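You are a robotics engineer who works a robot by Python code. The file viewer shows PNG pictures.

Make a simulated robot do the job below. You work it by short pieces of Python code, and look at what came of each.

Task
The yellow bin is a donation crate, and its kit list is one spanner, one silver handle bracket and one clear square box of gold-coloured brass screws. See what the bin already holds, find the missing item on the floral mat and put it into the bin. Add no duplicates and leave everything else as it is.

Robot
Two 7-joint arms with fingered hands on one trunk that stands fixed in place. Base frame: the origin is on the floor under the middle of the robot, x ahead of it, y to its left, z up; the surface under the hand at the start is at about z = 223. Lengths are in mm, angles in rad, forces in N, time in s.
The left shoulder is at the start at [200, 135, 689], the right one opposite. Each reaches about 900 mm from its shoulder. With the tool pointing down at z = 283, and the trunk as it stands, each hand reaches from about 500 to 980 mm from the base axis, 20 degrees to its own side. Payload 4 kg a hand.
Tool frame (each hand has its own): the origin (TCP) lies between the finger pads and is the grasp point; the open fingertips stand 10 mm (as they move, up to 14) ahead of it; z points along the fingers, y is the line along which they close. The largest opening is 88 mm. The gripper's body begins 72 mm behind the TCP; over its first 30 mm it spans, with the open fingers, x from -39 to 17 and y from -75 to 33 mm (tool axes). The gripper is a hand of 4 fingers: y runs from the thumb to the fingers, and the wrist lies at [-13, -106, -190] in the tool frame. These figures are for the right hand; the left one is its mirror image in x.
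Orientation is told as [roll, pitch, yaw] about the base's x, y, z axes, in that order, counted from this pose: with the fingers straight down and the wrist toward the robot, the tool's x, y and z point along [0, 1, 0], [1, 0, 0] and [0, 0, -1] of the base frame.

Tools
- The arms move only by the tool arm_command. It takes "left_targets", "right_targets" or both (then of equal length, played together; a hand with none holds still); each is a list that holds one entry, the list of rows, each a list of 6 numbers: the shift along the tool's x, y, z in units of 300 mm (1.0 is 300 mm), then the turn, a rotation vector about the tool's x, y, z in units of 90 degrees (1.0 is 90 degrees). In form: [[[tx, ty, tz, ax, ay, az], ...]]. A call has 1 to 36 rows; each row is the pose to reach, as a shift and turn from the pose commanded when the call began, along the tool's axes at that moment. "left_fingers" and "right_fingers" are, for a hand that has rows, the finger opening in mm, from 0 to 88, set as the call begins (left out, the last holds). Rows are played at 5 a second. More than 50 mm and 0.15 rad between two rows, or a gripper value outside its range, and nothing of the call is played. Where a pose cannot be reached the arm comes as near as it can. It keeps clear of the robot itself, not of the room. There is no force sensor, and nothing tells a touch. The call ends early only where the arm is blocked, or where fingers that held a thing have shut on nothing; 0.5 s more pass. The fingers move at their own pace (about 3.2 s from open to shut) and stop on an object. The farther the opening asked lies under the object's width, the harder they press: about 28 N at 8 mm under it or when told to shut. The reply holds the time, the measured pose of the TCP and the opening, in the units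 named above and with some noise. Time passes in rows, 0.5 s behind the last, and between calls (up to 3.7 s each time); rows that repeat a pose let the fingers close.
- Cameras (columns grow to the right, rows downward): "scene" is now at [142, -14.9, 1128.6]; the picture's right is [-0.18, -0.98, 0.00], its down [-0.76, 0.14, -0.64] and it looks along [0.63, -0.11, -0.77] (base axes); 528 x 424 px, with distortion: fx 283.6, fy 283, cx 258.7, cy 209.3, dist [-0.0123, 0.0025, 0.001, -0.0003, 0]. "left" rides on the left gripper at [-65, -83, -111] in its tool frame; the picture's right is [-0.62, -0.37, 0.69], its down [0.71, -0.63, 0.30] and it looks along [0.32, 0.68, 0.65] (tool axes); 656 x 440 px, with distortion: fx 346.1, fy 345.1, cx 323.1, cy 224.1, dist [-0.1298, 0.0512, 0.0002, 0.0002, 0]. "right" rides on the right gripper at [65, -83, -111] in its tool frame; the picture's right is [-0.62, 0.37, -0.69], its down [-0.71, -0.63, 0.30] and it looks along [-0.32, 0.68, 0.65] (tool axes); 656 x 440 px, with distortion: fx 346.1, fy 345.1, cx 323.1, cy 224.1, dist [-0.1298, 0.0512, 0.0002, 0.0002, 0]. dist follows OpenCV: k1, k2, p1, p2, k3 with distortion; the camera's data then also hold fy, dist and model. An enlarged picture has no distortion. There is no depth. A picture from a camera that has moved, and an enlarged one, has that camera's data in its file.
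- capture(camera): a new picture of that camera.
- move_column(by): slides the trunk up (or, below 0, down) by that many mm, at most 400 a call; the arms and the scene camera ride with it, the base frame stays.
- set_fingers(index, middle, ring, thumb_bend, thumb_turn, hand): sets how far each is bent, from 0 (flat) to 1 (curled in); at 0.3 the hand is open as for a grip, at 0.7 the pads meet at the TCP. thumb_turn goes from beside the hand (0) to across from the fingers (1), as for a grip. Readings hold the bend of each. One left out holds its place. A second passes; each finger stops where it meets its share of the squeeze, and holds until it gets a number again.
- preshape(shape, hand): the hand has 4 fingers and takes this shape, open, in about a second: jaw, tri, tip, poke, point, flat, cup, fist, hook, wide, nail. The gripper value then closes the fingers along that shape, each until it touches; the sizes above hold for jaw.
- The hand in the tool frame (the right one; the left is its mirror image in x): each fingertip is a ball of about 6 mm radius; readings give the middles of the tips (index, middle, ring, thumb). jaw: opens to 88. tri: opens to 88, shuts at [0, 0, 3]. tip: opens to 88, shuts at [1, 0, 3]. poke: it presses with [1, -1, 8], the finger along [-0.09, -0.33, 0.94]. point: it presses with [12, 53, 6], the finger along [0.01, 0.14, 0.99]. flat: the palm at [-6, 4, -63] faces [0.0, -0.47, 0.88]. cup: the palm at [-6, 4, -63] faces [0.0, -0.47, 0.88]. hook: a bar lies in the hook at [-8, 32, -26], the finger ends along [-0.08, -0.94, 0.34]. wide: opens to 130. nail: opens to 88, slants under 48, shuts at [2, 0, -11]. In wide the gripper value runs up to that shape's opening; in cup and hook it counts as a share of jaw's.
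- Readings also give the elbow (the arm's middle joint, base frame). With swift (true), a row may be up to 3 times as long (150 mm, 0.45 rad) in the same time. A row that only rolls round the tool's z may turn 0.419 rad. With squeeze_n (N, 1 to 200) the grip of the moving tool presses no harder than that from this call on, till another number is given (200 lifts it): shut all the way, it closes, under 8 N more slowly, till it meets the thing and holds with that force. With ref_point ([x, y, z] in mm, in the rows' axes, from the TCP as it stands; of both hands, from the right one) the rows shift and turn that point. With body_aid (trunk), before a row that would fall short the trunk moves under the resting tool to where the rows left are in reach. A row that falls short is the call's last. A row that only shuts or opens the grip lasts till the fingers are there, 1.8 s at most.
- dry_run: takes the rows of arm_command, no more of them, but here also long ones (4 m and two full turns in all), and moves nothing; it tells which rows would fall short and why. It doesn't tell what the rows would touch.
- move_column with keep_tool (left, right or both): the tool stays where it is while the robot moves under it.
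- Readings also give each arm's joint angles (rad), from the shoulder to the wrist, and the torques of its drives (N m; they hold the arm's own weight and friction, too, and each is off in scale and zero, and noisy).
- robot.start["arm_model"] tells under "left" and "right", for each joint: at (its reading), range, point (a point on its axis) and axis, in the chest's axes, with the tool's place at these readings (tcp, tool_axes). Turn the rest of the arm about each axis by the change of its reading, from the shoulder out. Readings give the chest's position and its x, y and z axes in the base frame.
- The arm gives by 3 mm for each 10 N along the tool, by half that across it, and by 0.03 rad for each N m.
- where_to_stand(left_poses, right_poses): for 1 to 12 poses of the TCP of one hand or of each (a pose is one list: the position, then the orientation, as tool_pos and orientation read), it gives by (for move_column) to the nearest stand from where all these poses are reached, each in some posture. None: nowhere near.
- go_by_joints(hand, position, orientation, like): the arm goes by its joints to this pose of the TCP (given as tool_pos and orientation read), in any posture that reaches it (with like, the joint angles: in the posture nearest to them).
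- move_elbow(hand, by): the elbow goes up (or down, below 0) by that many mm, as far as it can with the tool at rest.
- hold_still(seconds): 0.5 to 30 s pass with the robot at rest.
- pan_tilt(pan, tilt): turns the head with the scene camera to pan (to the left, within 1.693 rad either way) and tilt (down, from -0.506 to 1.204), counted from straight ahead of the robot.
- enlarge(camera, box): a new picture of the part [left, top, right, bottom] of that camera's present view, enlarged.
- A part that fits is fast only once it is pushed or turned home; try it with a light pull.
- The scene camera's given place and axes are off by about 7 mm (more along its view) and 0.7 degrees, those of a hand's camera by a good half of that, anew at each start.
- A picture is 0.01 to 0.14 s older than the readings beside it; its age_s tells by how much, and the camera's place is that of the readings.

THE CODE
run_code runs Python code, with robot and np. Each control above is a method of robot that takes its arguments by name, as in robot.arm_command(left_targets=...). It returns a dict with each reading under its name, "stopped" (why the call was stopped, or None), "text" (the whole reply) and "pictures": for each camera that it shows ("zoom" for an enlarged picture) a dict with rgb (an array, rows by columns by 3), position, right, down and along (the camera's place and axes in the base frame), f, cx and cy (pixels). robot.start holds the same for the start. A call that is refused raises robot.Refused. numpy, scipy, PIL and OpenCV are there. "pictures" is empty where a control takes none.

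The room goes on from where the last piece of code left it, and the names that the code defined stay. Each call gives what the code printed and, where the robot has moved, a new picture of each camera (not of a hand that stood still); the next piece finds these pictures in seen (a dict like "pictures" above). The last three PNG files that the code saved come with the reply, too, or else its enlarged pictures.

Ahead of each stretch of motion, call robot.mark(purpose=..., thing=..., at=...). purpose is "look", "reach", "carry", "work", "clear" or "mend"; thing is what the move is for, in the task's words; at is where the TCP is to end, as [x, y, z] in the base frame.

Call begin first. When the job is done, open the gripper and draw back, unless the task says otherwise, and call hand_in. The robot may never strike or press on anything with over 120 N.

Request:
begin()

```text
The code runs in /workdir/runs/start0.
time: 0.0
left_tool_pos: [610.4, 127.4, 623.1]
left_orientation: [-0.001, 0.002, -0.001]
left_grip_width: 87.7
left_shape: jaw
left_bend: [0.3, 0.3, 0.3, 0.3, 0.97]
left_fingertips: [[-5.7, 48.3, 1.5], [9.3, 49.9, 2.8], [23.0, 49.9, -0.3], [0.5, -49.9, 0.9]]
left_joint angles: [0.061, 0.113, 0.049, 2.361, 0.113, 0.021, -0.126]
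left_joint torques: [0.62, -8.65, 0.01, -5.12, -0.05, -0.56, -0.02]
left_elbow: [276.8, 136.3, 1044.6]
right_tool_pos: [535.5, -375.1, 651.4]
right_orientation: [-0.001, 0.001, 0.0]
right_grip_width: 87.8
right_shape: jaw
right_bend: [0.3, 0.3, 0.3, 0.3, 0.97]
right_fingertips: [[5.6, 48.9, 2.1], [-8.6, 49.7, 2.9], [-22.8, 49.4, -0.1], [0.5, -49.5, 0.8]]
right_joint angles: [0.949, 0.141, 0.126, 2.206, 0.976, 0.543, -1.623]
right_joint torques: [0.42, -8.27, 0.11, -5.04, 0.28, 0.05, -0.11]
right_elbow: [255.2, -201.4, 1038.6]
trunk travel left (down, up): [-144.0, 626.0]
chest position: [201.2, -0.0, 688.3]
chest axes: [[1.0, 0.0, -0.0012], [0.0, 1.0, 0.0002], [0.0012, -0.0002, 1.0]]
head pan, tilt: [-0.18, 0.878]
at 0 s; pictures: scene, right, left
```

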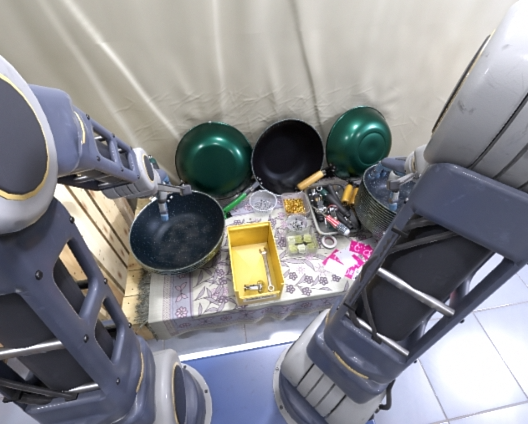

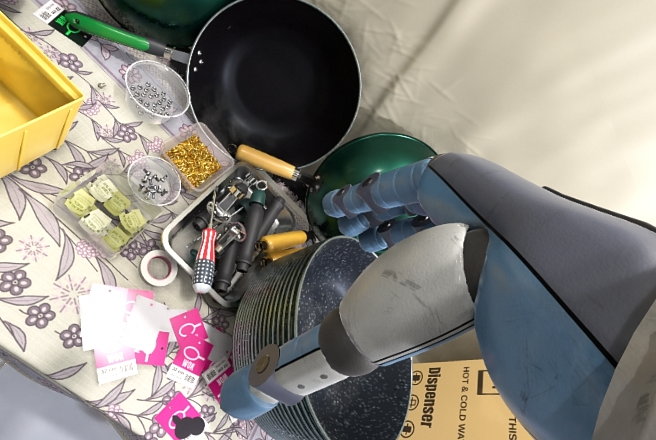

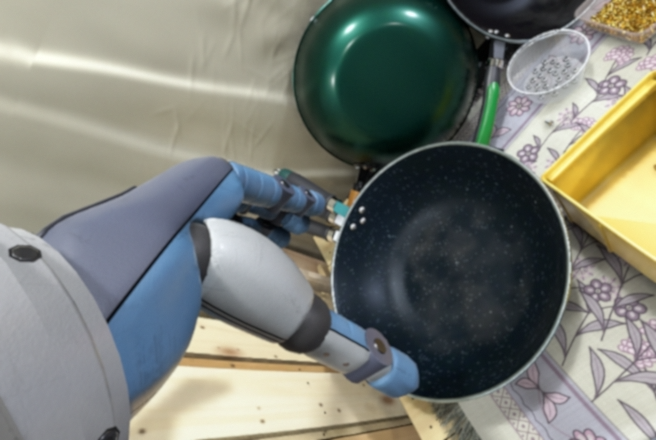

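```python
from PIL import Image
import os
print(os.getcwd())
print(robot.start.keys())
for c,p in robot.start['pictures'].items():
    print(c,{k:(v if k!='rgb' else v.shape) for k,v in p.items()})
z1=robot.enlarge(camera='scene',box=[212,212,300,312])
z2=robot.enlarge(camera='scene',box=[240,175,350,265])
z3=robot.enlarge(camera='right',box=[120,100,270,220])
print(z1['text'])
print({k:(v if k!='rgb' else v.shape) for k,v in z3['pictures']['zoom'].items()})
```

```text
/workdir/runs/start0
dict_keys(['stopped', 'text', 'time', 'left_tool_pos', 'left_orientation', 'left_grip_width', 'left_shape', 'left_bend', 'left_fingertips', 'left_joint angles', 'left_joint torques', 'left_elbow', 'right_tool_pos', 'right_orientation', 'right_grip_width', 'right_shape', 'right_bend', 'right_fingertips', 'right_joint angles', 'right_joint torques', 'right_elbow', 'trunk travel left (down, up)', 'chest position', 'chest axes', 'head pan, tilt', 'pictures', 'arm_model'])
scene {'position': array([ 142. ,  -14.9, 1128.6]), 'right': array([-0.1796, -0.9837,  0.    ]), 'down': array([-0.7576,  0.1383, -0.6379]), 'along': array([ 0.6275, -0.1146, -0.7701]), 'f': 283.6, 'cx': 258.7, 'cy': 209.3, 'fy': 283.0, 'dist': array([-0.0123,  0.0025,  0.001 , -0.0003,  0.    ]), 'model': 'radial', 'age_s': 0.087, 'rgb': (424, 528, 3)}
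right {'position': array([ 453.2, -309.9,  763.1]), 'right': array([ 0.369 , -0.6191,  0.6933]), 'down': array([-0.6297, -0.7152, -0.3034]), 'along': array([ 0.6836, -0.3246, -0.6537]), 'f': 346.1, 'cx': 323.1, 'cy': 224.1, 'fy': 345.1, 'dist': array([-0.1298,  0.0512,  0.0002,  0.0002,  0.    ]), 'model': 'radial', 'age_s': 0.112, 'rgb': (440, 656, 3)}
left {'position': array([527.6,  61.8, 734.4]), 'right': array([-0.3691, -0.6205, -0.6919]), 'down': array([-0.6313,  0.7138, -0.3033]), 'along': array([ 0.6821,  0.3249, -0.6552]), 'f': 346.1, 'cx': 323.1, 'cy': 224.1, 'fy': 345.1, 'dist': array([-0.1298,  0.0512,  0.0002,  0.0002,  0.    ]), 'model': 'radial', 'age_s': 0.093, 'rgb': (440, 656, 3)}
4.24 times; it has an f, cx and cy of its own
{'position': array([ 453.2, -309.9,  763.1]), 'right': array([ 0.369 , -0.6191,  0.6933]), 'down': array([-0.6297, -0.7152, -0.3034]), 'along': array([ 0.6836, -0.3246, -0.6537]), 'f': 1204.2, 'cx': 794.5, 'cy': 458.1, 'age_s': 0.112, 'rgb': (444, 656, 3)}
at 0 s; pictures: 002_zoom.png, 003_zoom.png, 004_zoom.png
```

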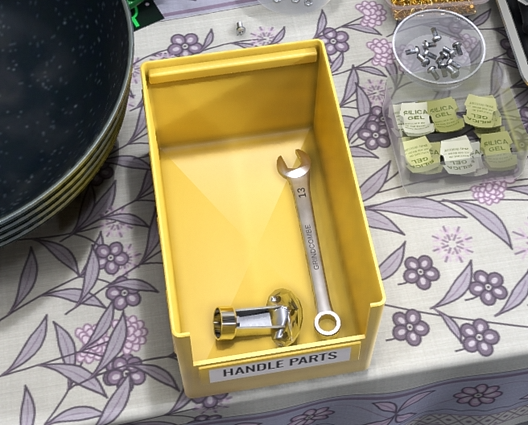

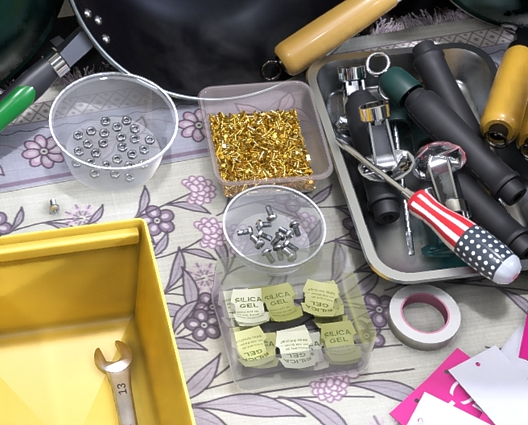

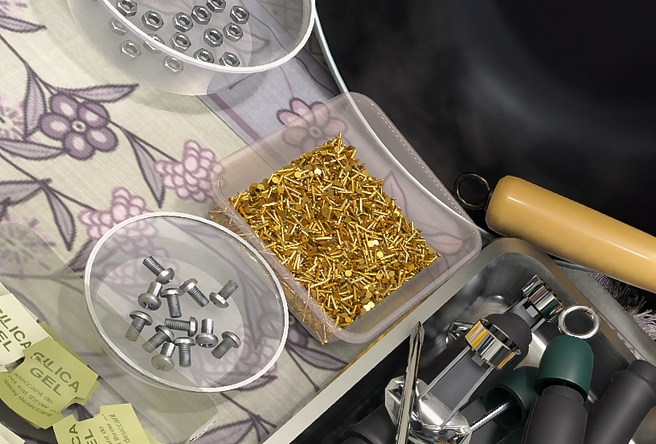

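```python
Z={}
Z['s']=robot.enlarge(camera='scene',box=[265,180,325,228])['pictures']['zoom']
Z['r']=robot.enlarge(camera='right',box=[140,115,260,197])['pictures']['zoom']
Z['l']=robot.enlarge(camera='left',box=[540,0,656,78])['pictures']['zoom']
for k,p in Z.items():
    print(k,{kk:(v if kk!='rgb' else v.shape) for kk,v in p.items()})
    im=Image.fromarray(p['rgb']); im.resize((im.width*2,im.height*2),Image.LANCZOS).save(f'z_{k}.png')
```

```text
s {'position': array([ 142. ,  -14.9, 1128.6]), 'right': array([-0.1796, -0.9837,  0.    ]), 'down': array([-0.7576,  0.1383, -0.6379]), 'along': array([ 0.6275, -0.1146, -0.7701]), 'f': 2493.2, 'cx': -55.4, 'cy': 259.6, 'age_s': 0.087, 'rgb': (425, 528, 3)}
r {'position': array([ 453.2, -309.9,  763.1]), 'right': array([ 0.369 , -0.6191,  0.6933]), 'down': array([-0.6297, -0.7152, -0.3034]), 'along': array([ 0.6836, -0.3246, -0.6537]), 'f': 1757.5, 'cx': 976.0, 'cy': 582.3, 'age_s': 0.112, 'rgb': (444, 656, 3)}
l {'position': array([527.6,  61.8, 734.4]), 'right': array([-0.3691, -0.6205, -0.6919]), 'down': array([-0.6313,  0.7138, -0.3033]), 'along': array([ 0.6821,  0.3249, -0.6552]), 'f': 1731.3, 'cx': -1157.5, 'cy': 1225.6, 'age_s': 0.093, 'rgb': (444, 656, 3)}
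at 0 s; pictures: z_s.png, z_r.png, z_l.png
```

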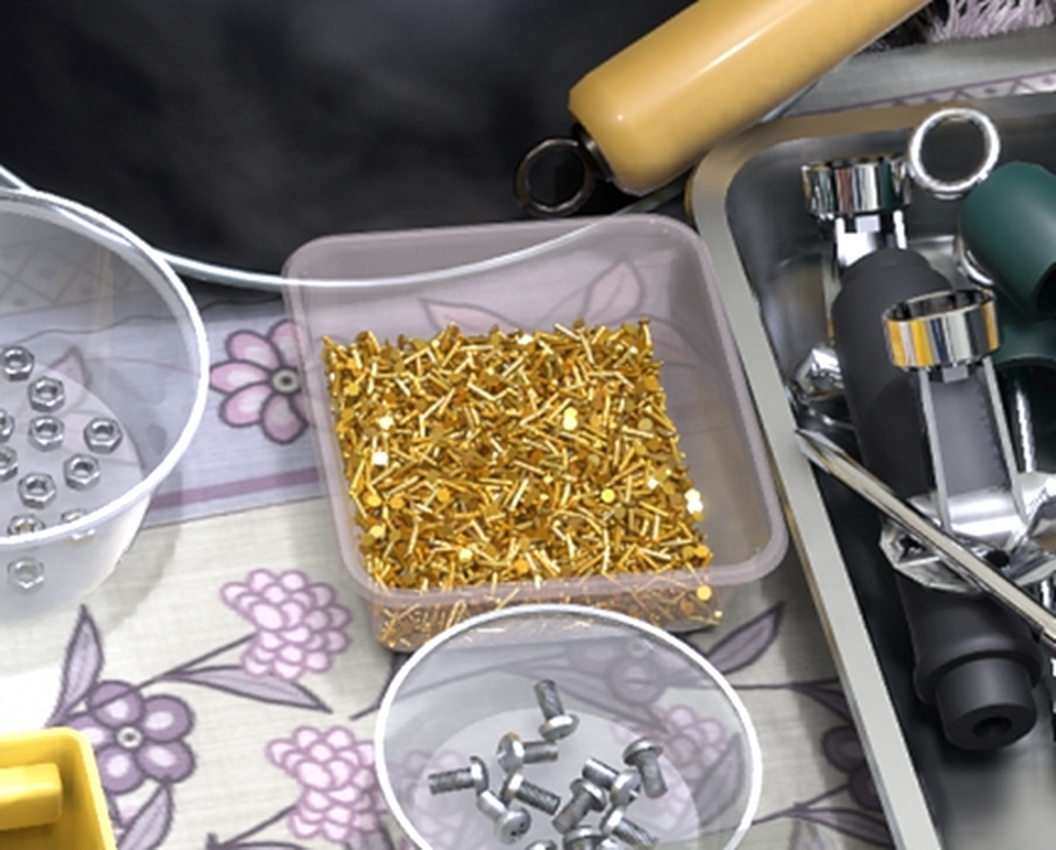

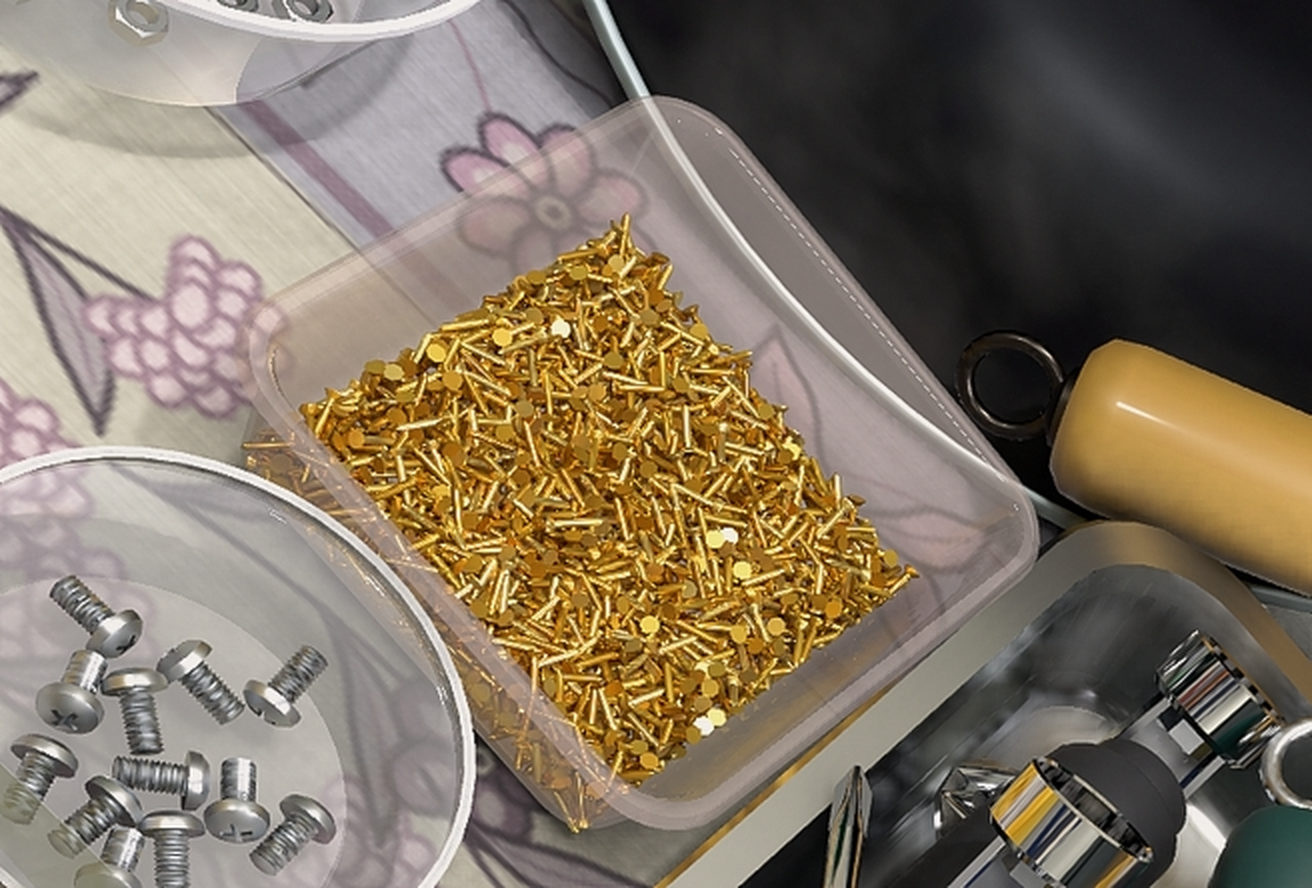

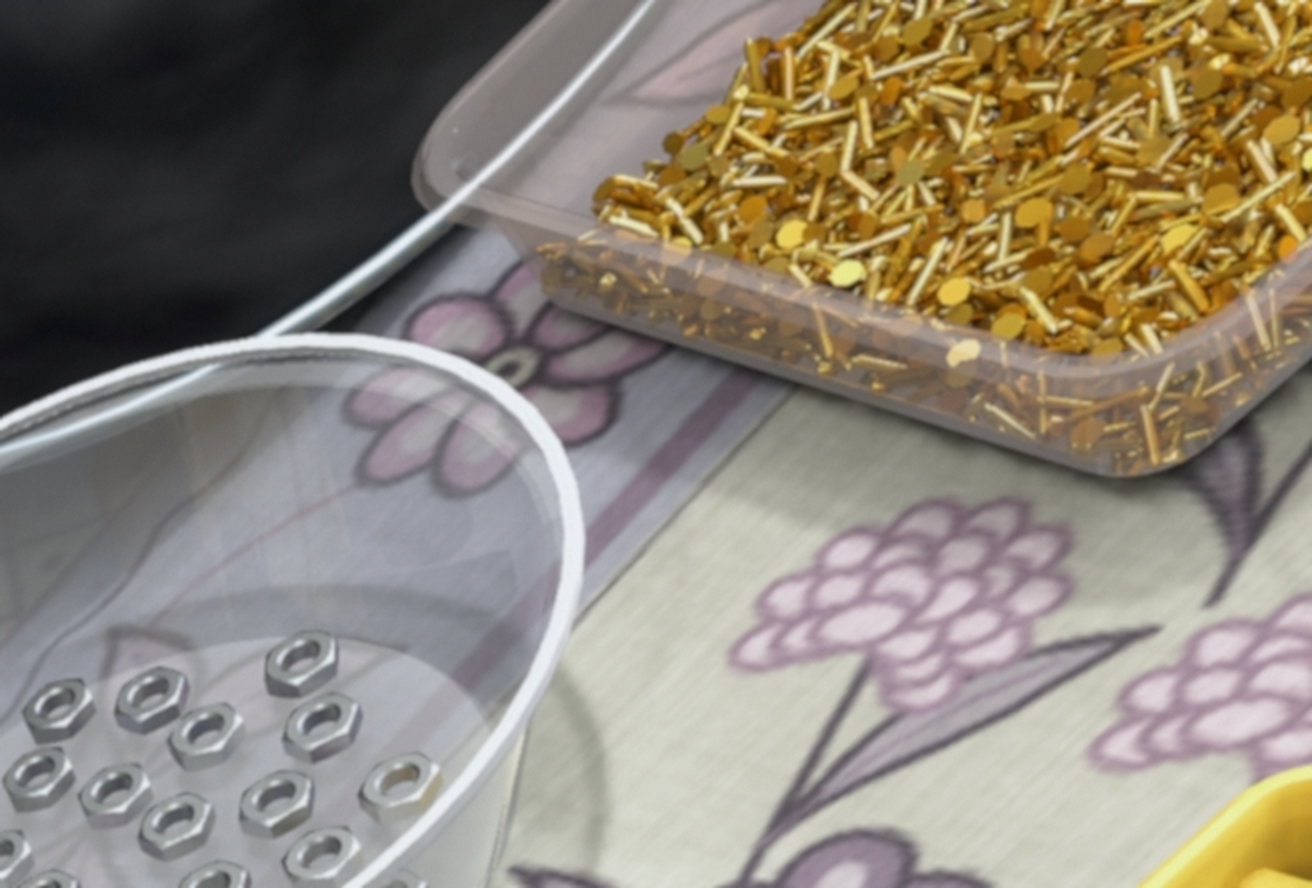

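```python
import cv2
from scipy.optimize import least_squares
from scipy.spatial.transform import Rotation as Rot
def ray(p,uv,s=1):
    u,v=(np.array(uv,float)+0.5)/s-0.5
    if 'dist' in p:
        K=np.array([[p['f'],0,p['cx']],[0,p.get('fy',p['f']),p['cy']],[0,0,1]])
        x,y=cv2.undistortPoints(np.array([[[u,v]]]),K,np.array(p['dist']))[0,0]
    else:
        x,y=(u-p['cx'])/p['f'],(v-p['cy'])/p['f']
    d=p['right']*x+p['down']*y+p['along']
    return np.array(p['position'],float),d/np.linalg.norm(d)
def tri(rays):
    A=np.zeros((3,3));b=np.zeros(3)
    for o,d in rays:
        M=np.eye(3)-np.outer(d,d);A+=M;b+=M@o
    X=np.linalg.solve(A,b)
    return X,[round(float(np.linalg.norm(np.cross(X-o,d))),1) for o,d in rays]
def onz(p,uv,z,s=1):
    o,d=ray(p,uv,s);return o+d*(z-o[2])/d[2]
def proj(p,X,s=1):
    X=np.atleast_2d(X)-p['position']
    x=X@p['right']/(X@p['along']);y=X@p['down']/(X@p['along'])
    if 'dist' in p:
        k1,k2,p1,p2,k3=p['dist'];r2=x*x+y*y;k=1+k1*r2+k2*r2**2
        x,y=x*k+2*p1*x*y+p2*(r2+2*x*x),y*k+p1*(r2+2*y*y)+2*p2*x*y
    return (np.stack([x*p['f']+p['cx'],y*p.get('fy',p['f'])+p['cy']],1)+0.5)*s-0.5
np.set_printoptions(precision=1,suppress=True)
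pts={'flower':{'s':(286,380),'r':(552,211),'l':(512,366)},
'leaftip':{'s':(330,709),'r':(102,434),'l':(1160,628)},
'FL':{'s':(292,250),'r':(680,98),'l':(415,175)},
'FR':{'s':(685,222),'r':(1036,535)},
'NR':{'s':(778,565),'r':(665,830)},
'NL':{'s':(358,600),'r':(250,330),'l':(1150,400)},
'ring':{'s':(553,177),'r':(1008,385)},
}
for n,d in pts.items():
    print(n,tri([ray(Z[k],uv,2) for k,uv in d.items()]))
    if len(d)==3:
        for a,b in ['sr','sl','rl']:
            print('   ',a,b,tri([ray(Z[k],d[k],2) for k in (a,b)]))
```

```text
flower (array([ 897.9, -240.8,  230.8]), [8.5, 3.9, 5.0])
    s r (array([ 871.7, -241.2,  262.6]), [0.5, 0.5])
    s l (array([ 926.7, -258.1,  194.5]), [2.5, 2.5])
    r l (array([ 899.1, -236.6,  228.5]), [0.3, 0.3])
leaftip (array([ 801.2, -229.4,  228.7]), [7.6, 3.6, 4.4])
    s r (array([ 782. , -230.3,  256.5]), [0.0, 0.0])
    s l (array([ 819.3, -242.4,  201.1]), [2.9, 2.9])
    r l (array([ 802.1, -225.6,  226.4]), [0.5, 0.5])
FL (array([ 908.5, -242.3,  263.9]), [9.0, 4.1, 5.4])
    s r (array([ 881. , -242.7,  295.7]), [1.1, 1.1])
    s l (array([ 939.4, -260.7,  227.5]), [2.8, 2.8])
    r l (array([ 909.5, -237.9,  261.5]), [0.9, 0.9])
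FR (array([ 868.4, -330.6,  301.8]), [0.8, 0.8])
NR (array([ 777.7, -325.9,  292.5]), [1.1, 1.1])
NL (array([ 807.1, -234.4,  262.4]), [7.7, 4.4, 4.9])
    s r (array([ 788.7, -235.3,  289. ]), [2.2, 2.2])
    s l (array([ 824.8, -248.2,  234.1]), [2.7, 2.7])
    r l (array([ 808.3, -230.4,  261.5]), [2.2, 2.2])
ring (array([ 899.6, -309.7,  288.2]), [0.9, 0.9])
at 0 s; pictures: none, as the robot has not moved
```

```python
def zoom(cam,box):
    return robot.enlarge(camera=cam,box=[int(b) for b in box])['pictures']['zoom']
def top(p,z,xr,yr,res=0.5):
    xs=np.arange(xr[1],xr[0],-res);ys=np.arange(yr[1],yr[0],-res)
    Y,X=np.meshgrid(ys,xs)
    P=np.stack([X.ravel(),Y.ravel(),np.full(X.size,z)],1)
    uv=proj(p,P).reshape(*X.shape,2).astype(np.float32)
    return cv2.remap(p['rgb'],uv[...,0],uv[...,1],cv2.INTER_CUBIC)
def mosaic(ps,z,xr,yr,res=0.5):
    out=None
    for p in ps:
        t=top(p,z,xr,yr,res)
        m=cv2.erode((t.sum(2)>0).astype(np.uint8),np.ones((5,5)))>0
        if out is None: out=np.zeros_like(t)
        out[m]=t[m]
    return out
T={}
T['s']=[zoom('scene',[x,y,x+88,y+70]) for x in (150,220,290) for y in (155,210,265)]
T['r']=[zoom('right',[x,y,x+164,y+110]) for x in (0,130) for y in (0,85,170,255)]
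T['l']=[zoom('left',[492,y,656,y+110]) for y in (0,85,170,255,330)]
for k in T:
    Image.fromarray(mosaic(T[k],224,(450,980),(-500,100),0.55)).save(f'top_{k}.png')
```

```text
at 0 s; pictures: top_s.png, top_r.png, top_l.png
```

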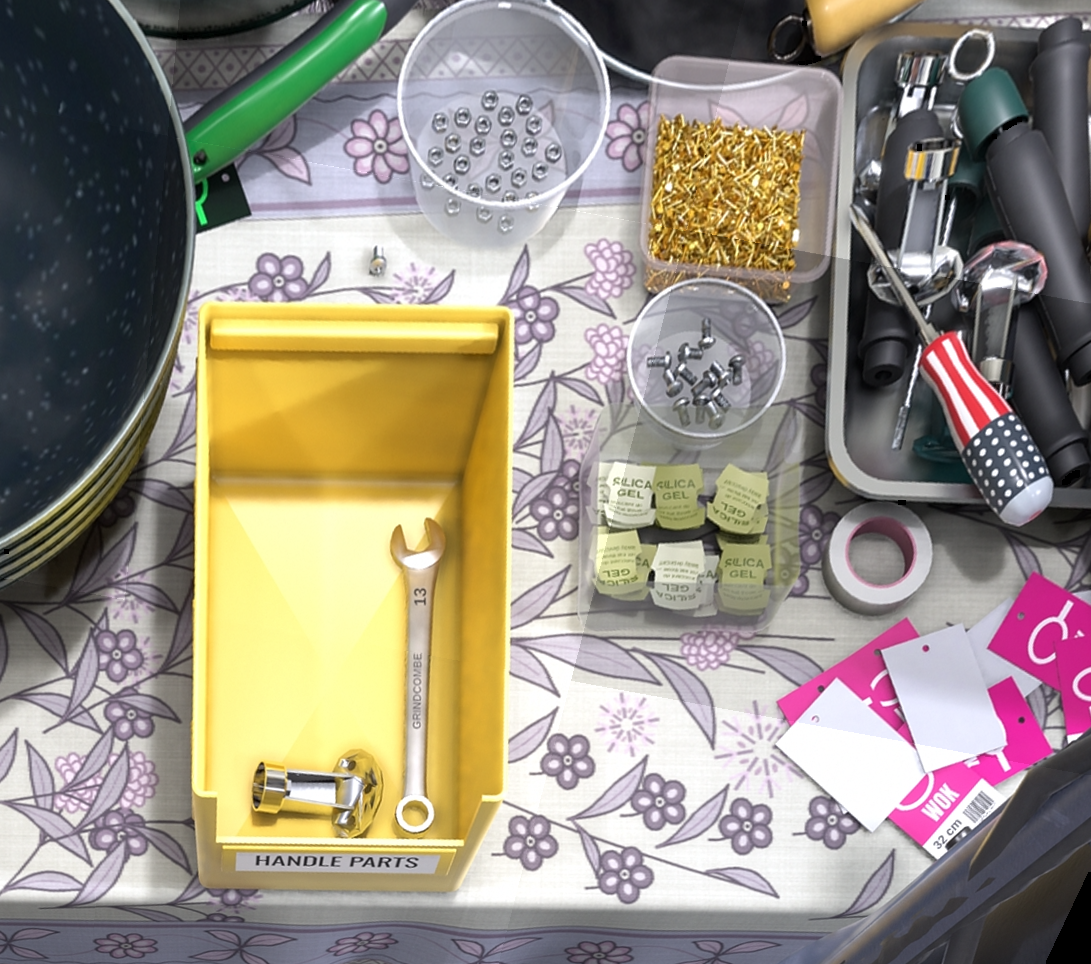

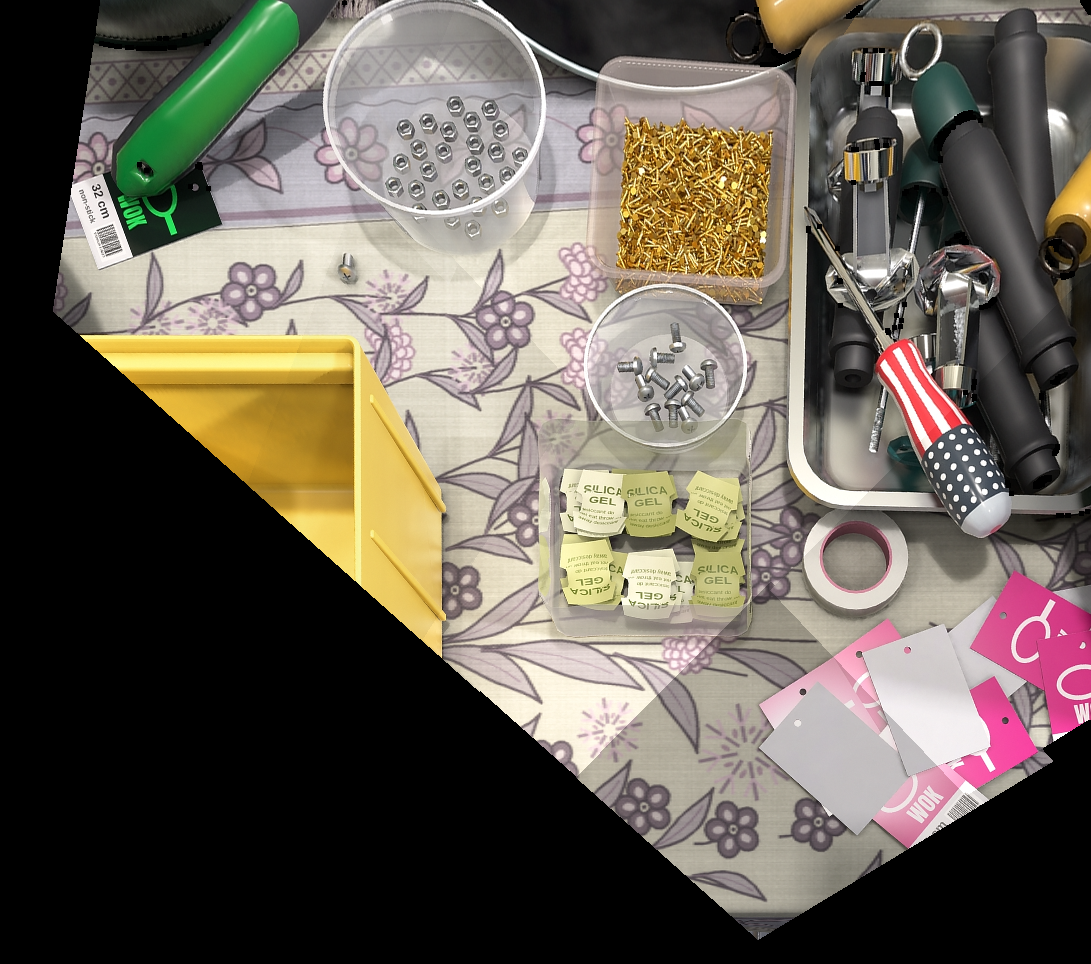

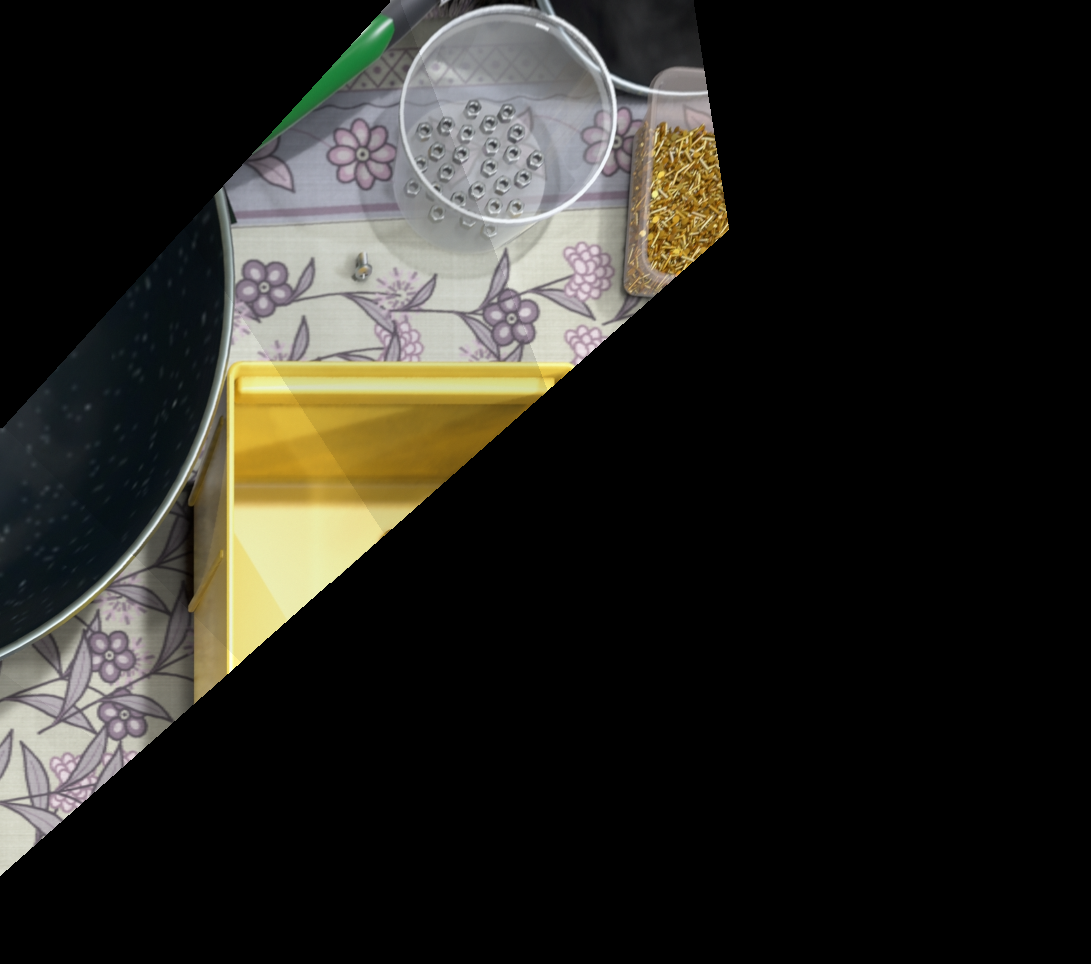

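```python
F={'A':{'s':(380,145),'r':(350,151),'l':(362,154)},
'B':{'s':(278,282),'r':(251,291),'l':(263,288)},
'C':{'s':(527,314),'r':(505,321),'l':(512,318)},
'D':{'s':(638,136),'r':(607,139),'l':(617,141)},
'E':{'s':(116,653),'l':(109,655)},'F':{'s':(129,714),'l':(123,715)},
'G':{'s':(657,801),'r':(642,805)},'H':{'s':(745,825),'r':(731,829)},'I':{'s':(833,821),'r':(819,823)},'J':{'s':(811,535),'r':(790,537)}}
C0={k:Z[k] for k in 'srl'}
obs=[]
for i,(n,d) in enumerate(F.items()):
    for k,(c,r) in d.items():
        X=np.array([980-.55*r,100-.55*c,224]);v=X-C0[k]['position'];obs.append((i,k,v/np.linalg.norm(v),X))
nF=len(F)
for n in ('flower','leaftip'):
    for k,uv in pts[n].items():
        obs.append((nF,k,ray(Z[k],uv,2)[1],onz(Z[k],uv,224,2)))
    nF+=1
idx={'s':0,'r':1,'l':2}
sig={'s':(5,np.radians(.5)),'r':(3,np.radians(.3)),'l':(3,np.radians(.3))}
def res(x):
    r=[]
    for k,i in idx.items():
        r+=list(x[6*i:6*i+3]/sig[k][0])+list(x[6*i+3:6*i+6]/sig[k][1])
    z=x[18];r.append((z-223)/2)
    for i,k,d,_ in obs:
        j=idx[k];o=C0[k]['position']+x[6*j:6*j+3];dd=Rot.from_rotvec(x[6*j+3:6*j+6]).apply(d)
        P=o+dd*(z-o[2])/dd[2]
        r+=list((P[:2]-x[19+2*i:21+2*i])/0.6)
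    return np.array(r)
x0=np.zeros(19+2*nF);x0[18]=223
for i,k,d,X in obs:x0[19+2*i:21+2*i]=X[:2]
sol=least_squares(res,x0,x_scale='jac');x=sol.x
print(sol.cost,x[18])
COR={}
for k,i in idx.items():
    COR[k]=(x[6*i:6*i+3],Rot.from_rotvec(x[6*i+3:6*i+6]));print(k,x[6*i:6*i+3],np.round(np.degrees(x[6*i+3:6*i+6]),2).tolist())
print(x[19:].reshape(-1,2))
FP=x[19:].reshape(-1,2).copy();ZM=x[18]
def fix(p,k):
    q=dict(p);t,R=COR[k];q['position']=p['position']+t
    for a in('right','down','along'):q[a]=R.apply(p[a])
    return q
ZF={k:fix(Z[k],k) for k in Z}
for n,d in pts.items():
    print(n,tri([ray(ZF[k],uv,2) for k,uv in d.items()]))
TF={k:[fix(p,k) for p in T[k]] for k in T}
def grid(im,xr,yr,res,step=20):
    im=im.copy()
    for X in range(int(np.ceil(xr[0]/step))*step,xr[1],step):
        r=int((xr[1]-X)/res);cv2.line(im,(0,r),(12,r),(255,0,0),1);cv2.putText(im,str(X),(14,r+4),0,0.4,(255,0,0),1)
        for Y in range(int(np.ceil(yr[0]/step))*step,yr[1],step):
            cv2.circle(im,(int((yr[1]-Y)/res),r),1,(255,0,0),-1)
    for Y in range(int(np.ceil(yr[0]/step))*step,yr[1],step):
        c=int((yr[1]-Y)/res);cv2.line(im,(c,0),(c,12),(255,0,0),1);cv2.putText(im,str(Y),(c-15,24),0,0.4,(255,0,0),1)
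    return im
for k in T:
    Image.fromarray(grid(mosaic(TF[k]+[ZF[k]],260,(700,980),(-420,-120),0.3),(700,980),(-420,-120),0.3)).save(f'top_{k}.png')
```

```text
14.784139728294665 222.78193082188287
s [ 0.3 -3.2 -2. ] [0.19, 0.18, 0.63]
r [ 3.4 -0.3 -3.1] [-0.21, 0.22, -0.44]
l [-3.5  1.4  4.3] [-0.02, 0.02, -0.09]
[[ 895.8 -100.2]
 [ 820.6  -45.2]
 [ 803.8 -183. ]
 [ 902.1 -241.2]
 [ 616.8   41.1]
 [ 583.4   33.5]
 [ 538.5 -256.3]
 [ 525.4 -304.8]
 [ 528.2 -353. ]
 [ 684.7 -338.7]
 [ 901.8 -242. ]
 [ 802.9 -230.2]]
flower (array([ 902.4, -242.2,  222. ]), [0.2, 0.1, 0.1])
leaftip (array([ 803.8, -230.5,  221.3]), [0.3, 0.0, 0.3])
FL (array([ 913. , -243.7,  255.8]), [0.6, 0.3, 0.7])
FR (array([ 905.8, -338. ,  256. ]), [0.3, 0.3])
NR (array([ 804.7, -331.9,  252.2]), [0.5, 0.5])
NL (array([ 809.6, -235.5,  255.8]), [1.6, 3.4, 1.9])
ring (array([ 937.9, -315.5,  242.5]), [0.0, 0.0])
at 0 s; pictures: top_s.png, top_r.png, top_l.png
```

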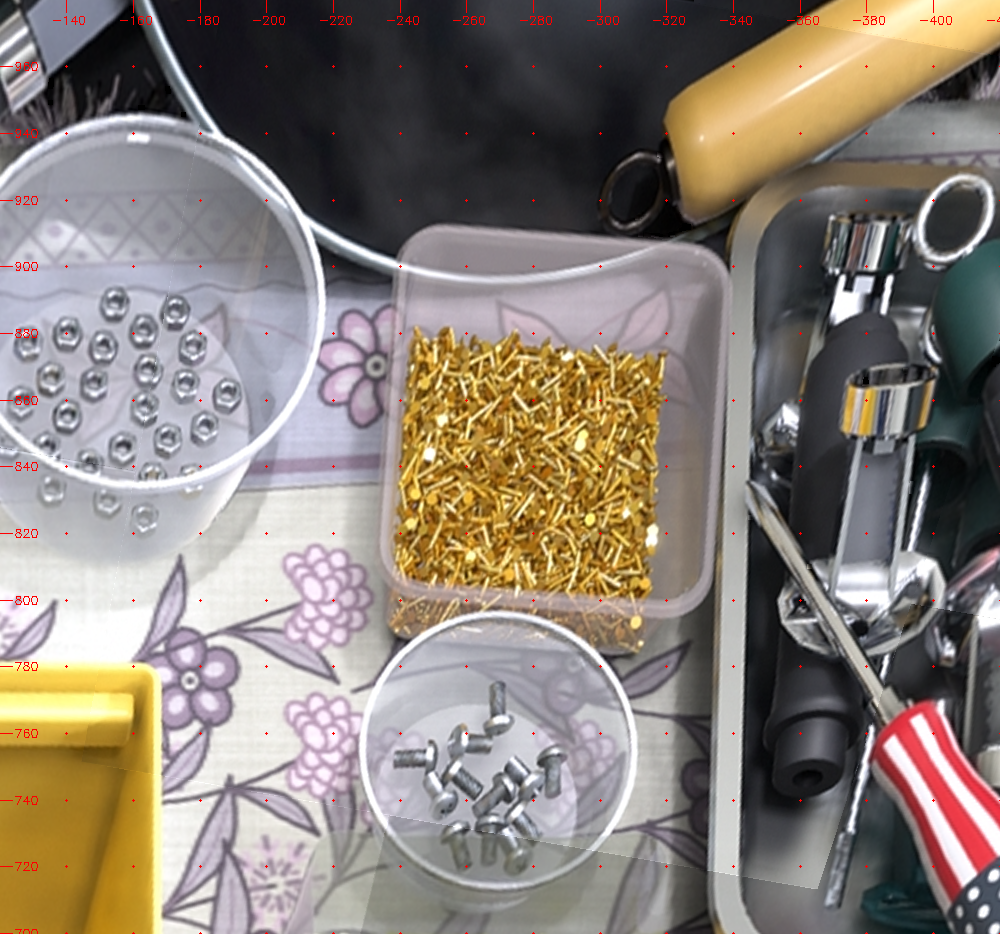

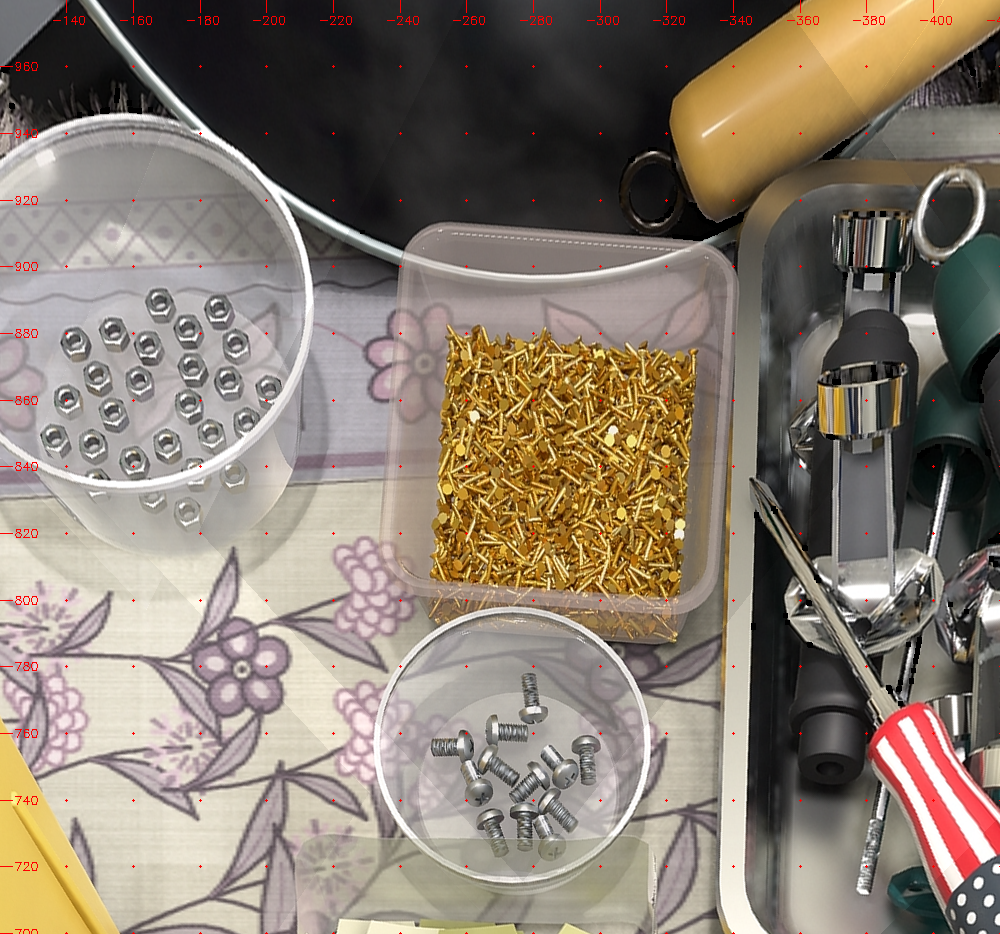

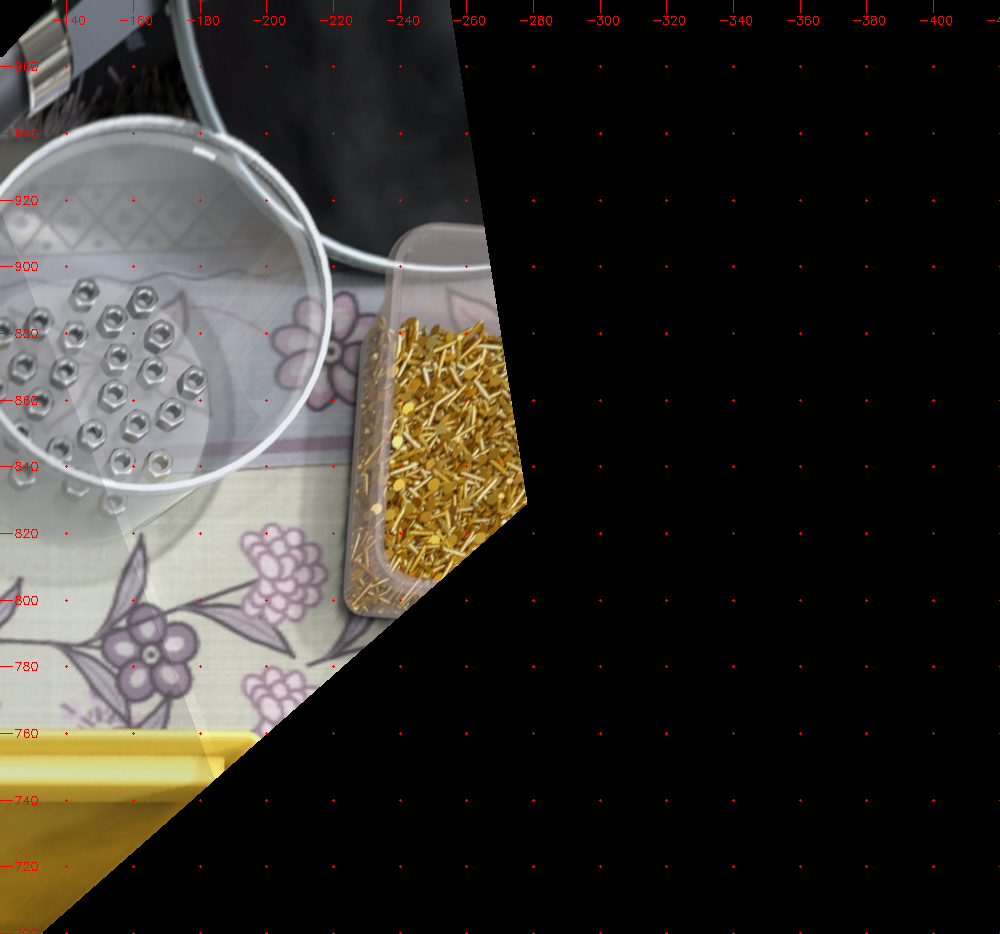

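```python
def tv(k,c,r):
    X=np.array([980-.55*r,100-.55*c,224]);v=X-C0[k]['position'];v/=np.linalg.norm(v)
    return C0[k]['position']+COR[k][0],COR[k][1].apply(v)
print('bin far right top',tri([tv('s',513,307),tv('r',361,338),tv('l',577,365)]))
print('bin far left top',tri([tv('s',199,304),tv('l',228,363)]))
B=fix(zoom('scene',[218,215,296,310]),'s')
B2=fix(zoom('scene',[225,255,290,307]),'s')
for n,p in (('b1',B),('b2',B2)):
    im=Image.fromarray(p['rgb']); im.resize((im.width*2,im.height*2),Image.LANCZOS).save(n+'.png')
xr,yr=(460,760),(-190,30)
a=grid(mosaic(TF['s']+[B,B2],226,xr,yr,0.35),xr,yr,0.35)
b=grid(mosaic(TF['s']+[B,B2],345,xr,yr,0.35),xr,yr,0.35)
Image.fromarray(np.hstack([a,b])).save('bt.png')
```

```text
bin far right top (array([ 717.1, -152.4,  346.1]), [0.6, 0.3, 0.4])
bin far left top (array([719.3,  -4.5, 343.6]), [0.2, 0.2])
at 0 s; pictures: b1.png, b2.png, bt.png
```

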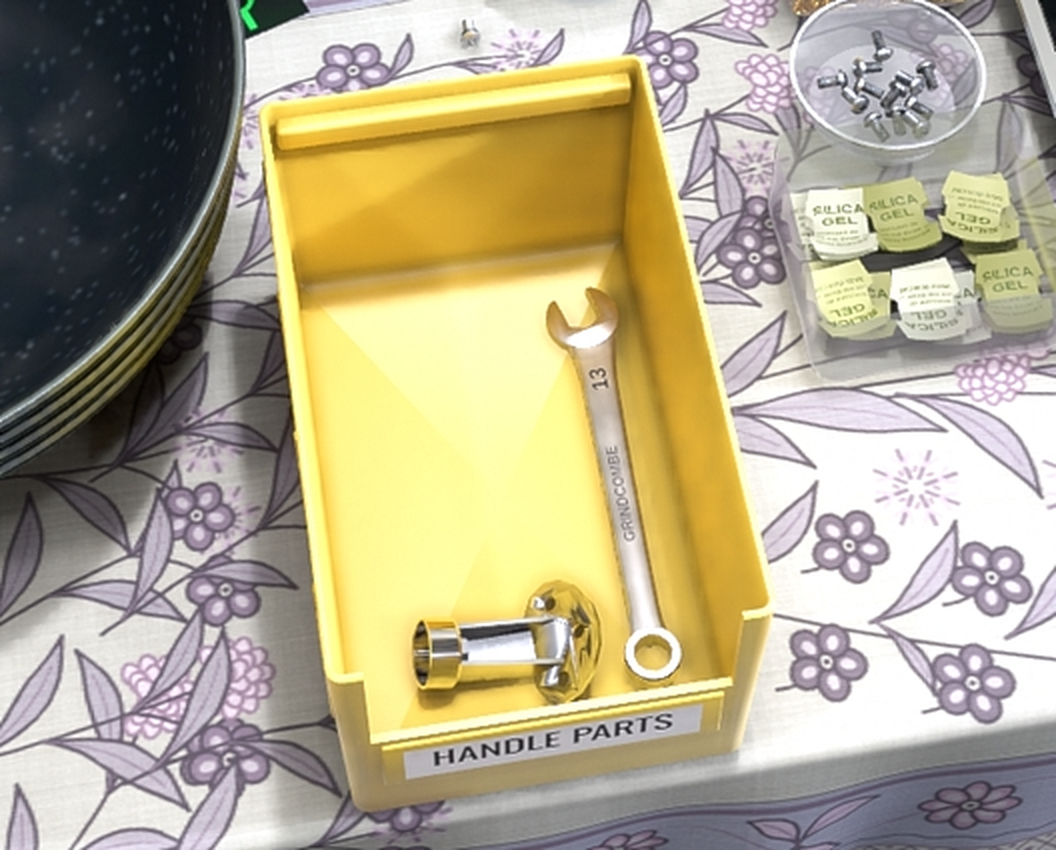

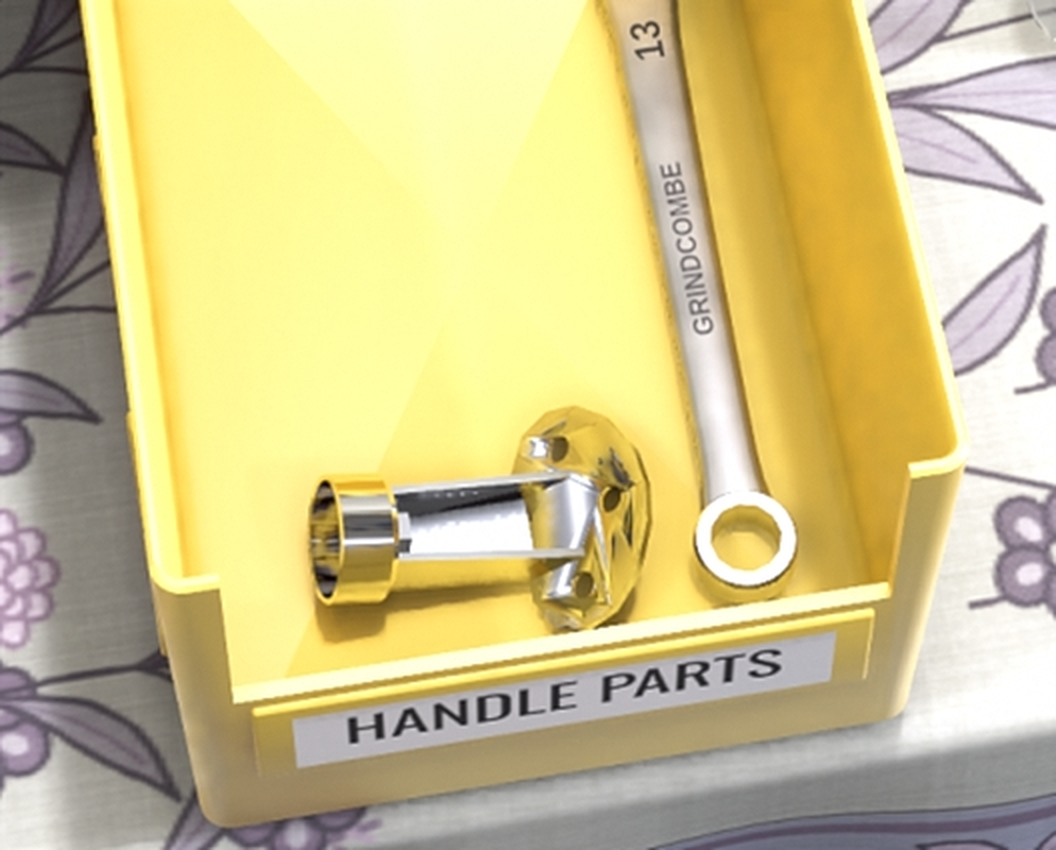

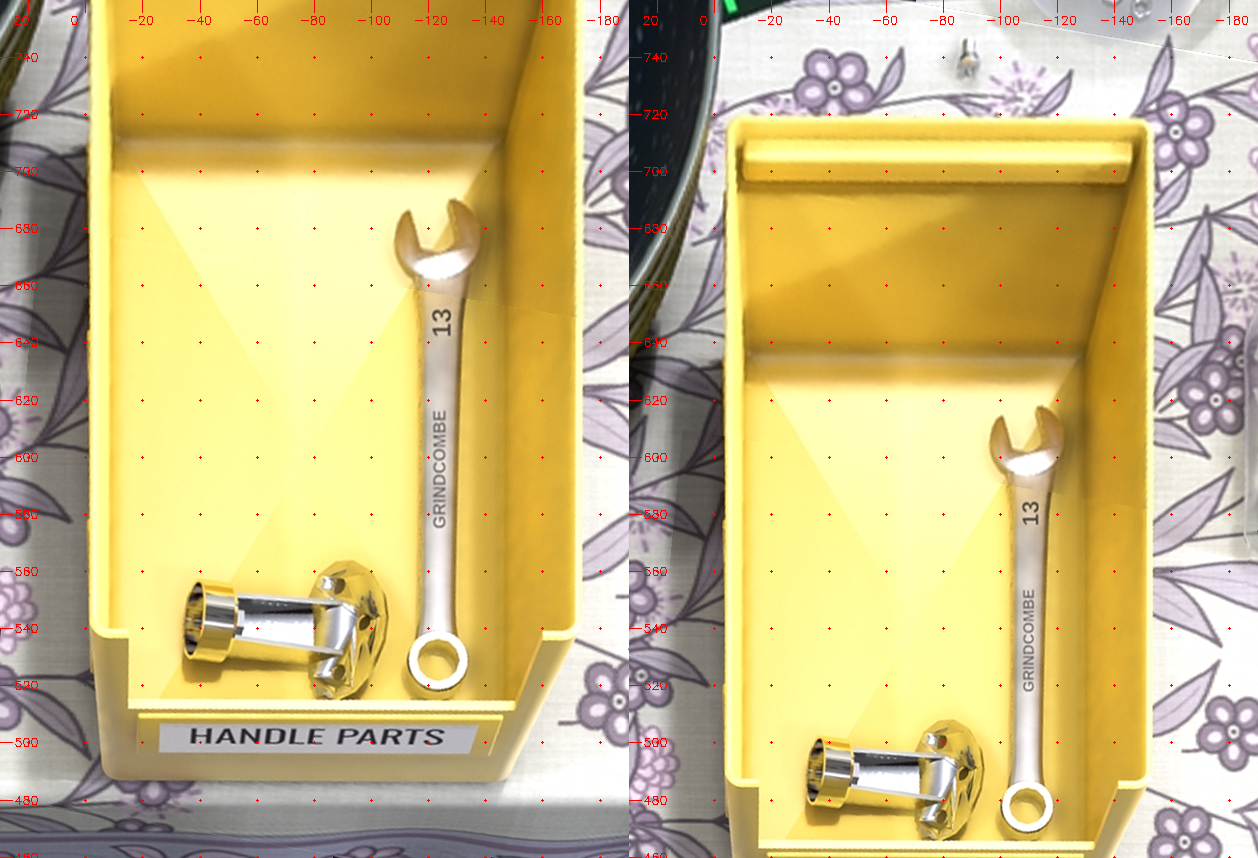

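```python
H1=fix(zoom('scene',[115,140,215,230]),'s')
H2=fix(zoom('scene',[360,135,450,220]),'s')
for n,p in (('h1',H1),('h2',H2)):
    im=Image.fromarray(p['rgb']); im.resize((im.width*2,im.height*2),Image.LANCZOS).save(n+'.png')
print(proj(H1,np.array([[527.6,61.8,734.4],[610.4,127.4,623.1],[560,128,622],[660,136,621],[504,140,813]]),2))
print(proj(H2,np.array([[453.2,-309.9,763.1],[535.5,-375.1,651.4],[486,-375,650]]),2))
print(robot.start['arm_model']['right'])
print([m for m in dir(robot) if not m.startswith('_')])
```

```text
[[701.7 488.7]
 [528.1 586.8]
 [518.5 747.3]
 [504.  455.4]
 [138.6 330.4]]
[[382.3 498.5]
 [309.7 551.7]
 [406.7 716.8]]
{'at': [0.94981, 0.14085, 0.12584, 2.20645, 0.97546, 0.54332, -1.62333], 'range': [[-2.16421, 2.16421], [-1.46608, 2.05949], [-2.56563, 2.56563], [0.03491, 2.56563], [-2.86234, 2.86234], [-2.00713, 2.00713], [-3.00197, 3.00197]], 'point': [[-0.6, -134.9, -149.5], [-0.8, -134.9, 0.5], [7.9, -147.2, 107.6], [53.1, -202.8, 352.3], [120.9, -275.0, 307.2], [228.3, -387.2, 155.3], [270.5, -387.2, 99.4]], 'axis': [[0.0012, -0.0002, -1.0], [0.8133, 0.5818, 0.0009], [0.0805, -0.114, 0.9902], [0.7345, 0.6783, 0.0184], [0.4944, -0.5164, -0.6992], [0.7968, -0.0524, 0.602], [0.6028, -0.0002, -0.7979]], 'slides': [False, False, False, False, False, False, False], 'tcp': [334.5, -374.7, -34.4], 'tool_axes': [[0.0001, 1.0, -0.0002], [1.0, -0.0001, 0.0013], [0.0013, -0.0002, -1.0]]}
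['Refused', 'start']
at 0 s; pictures: h1.png, h2.png
```

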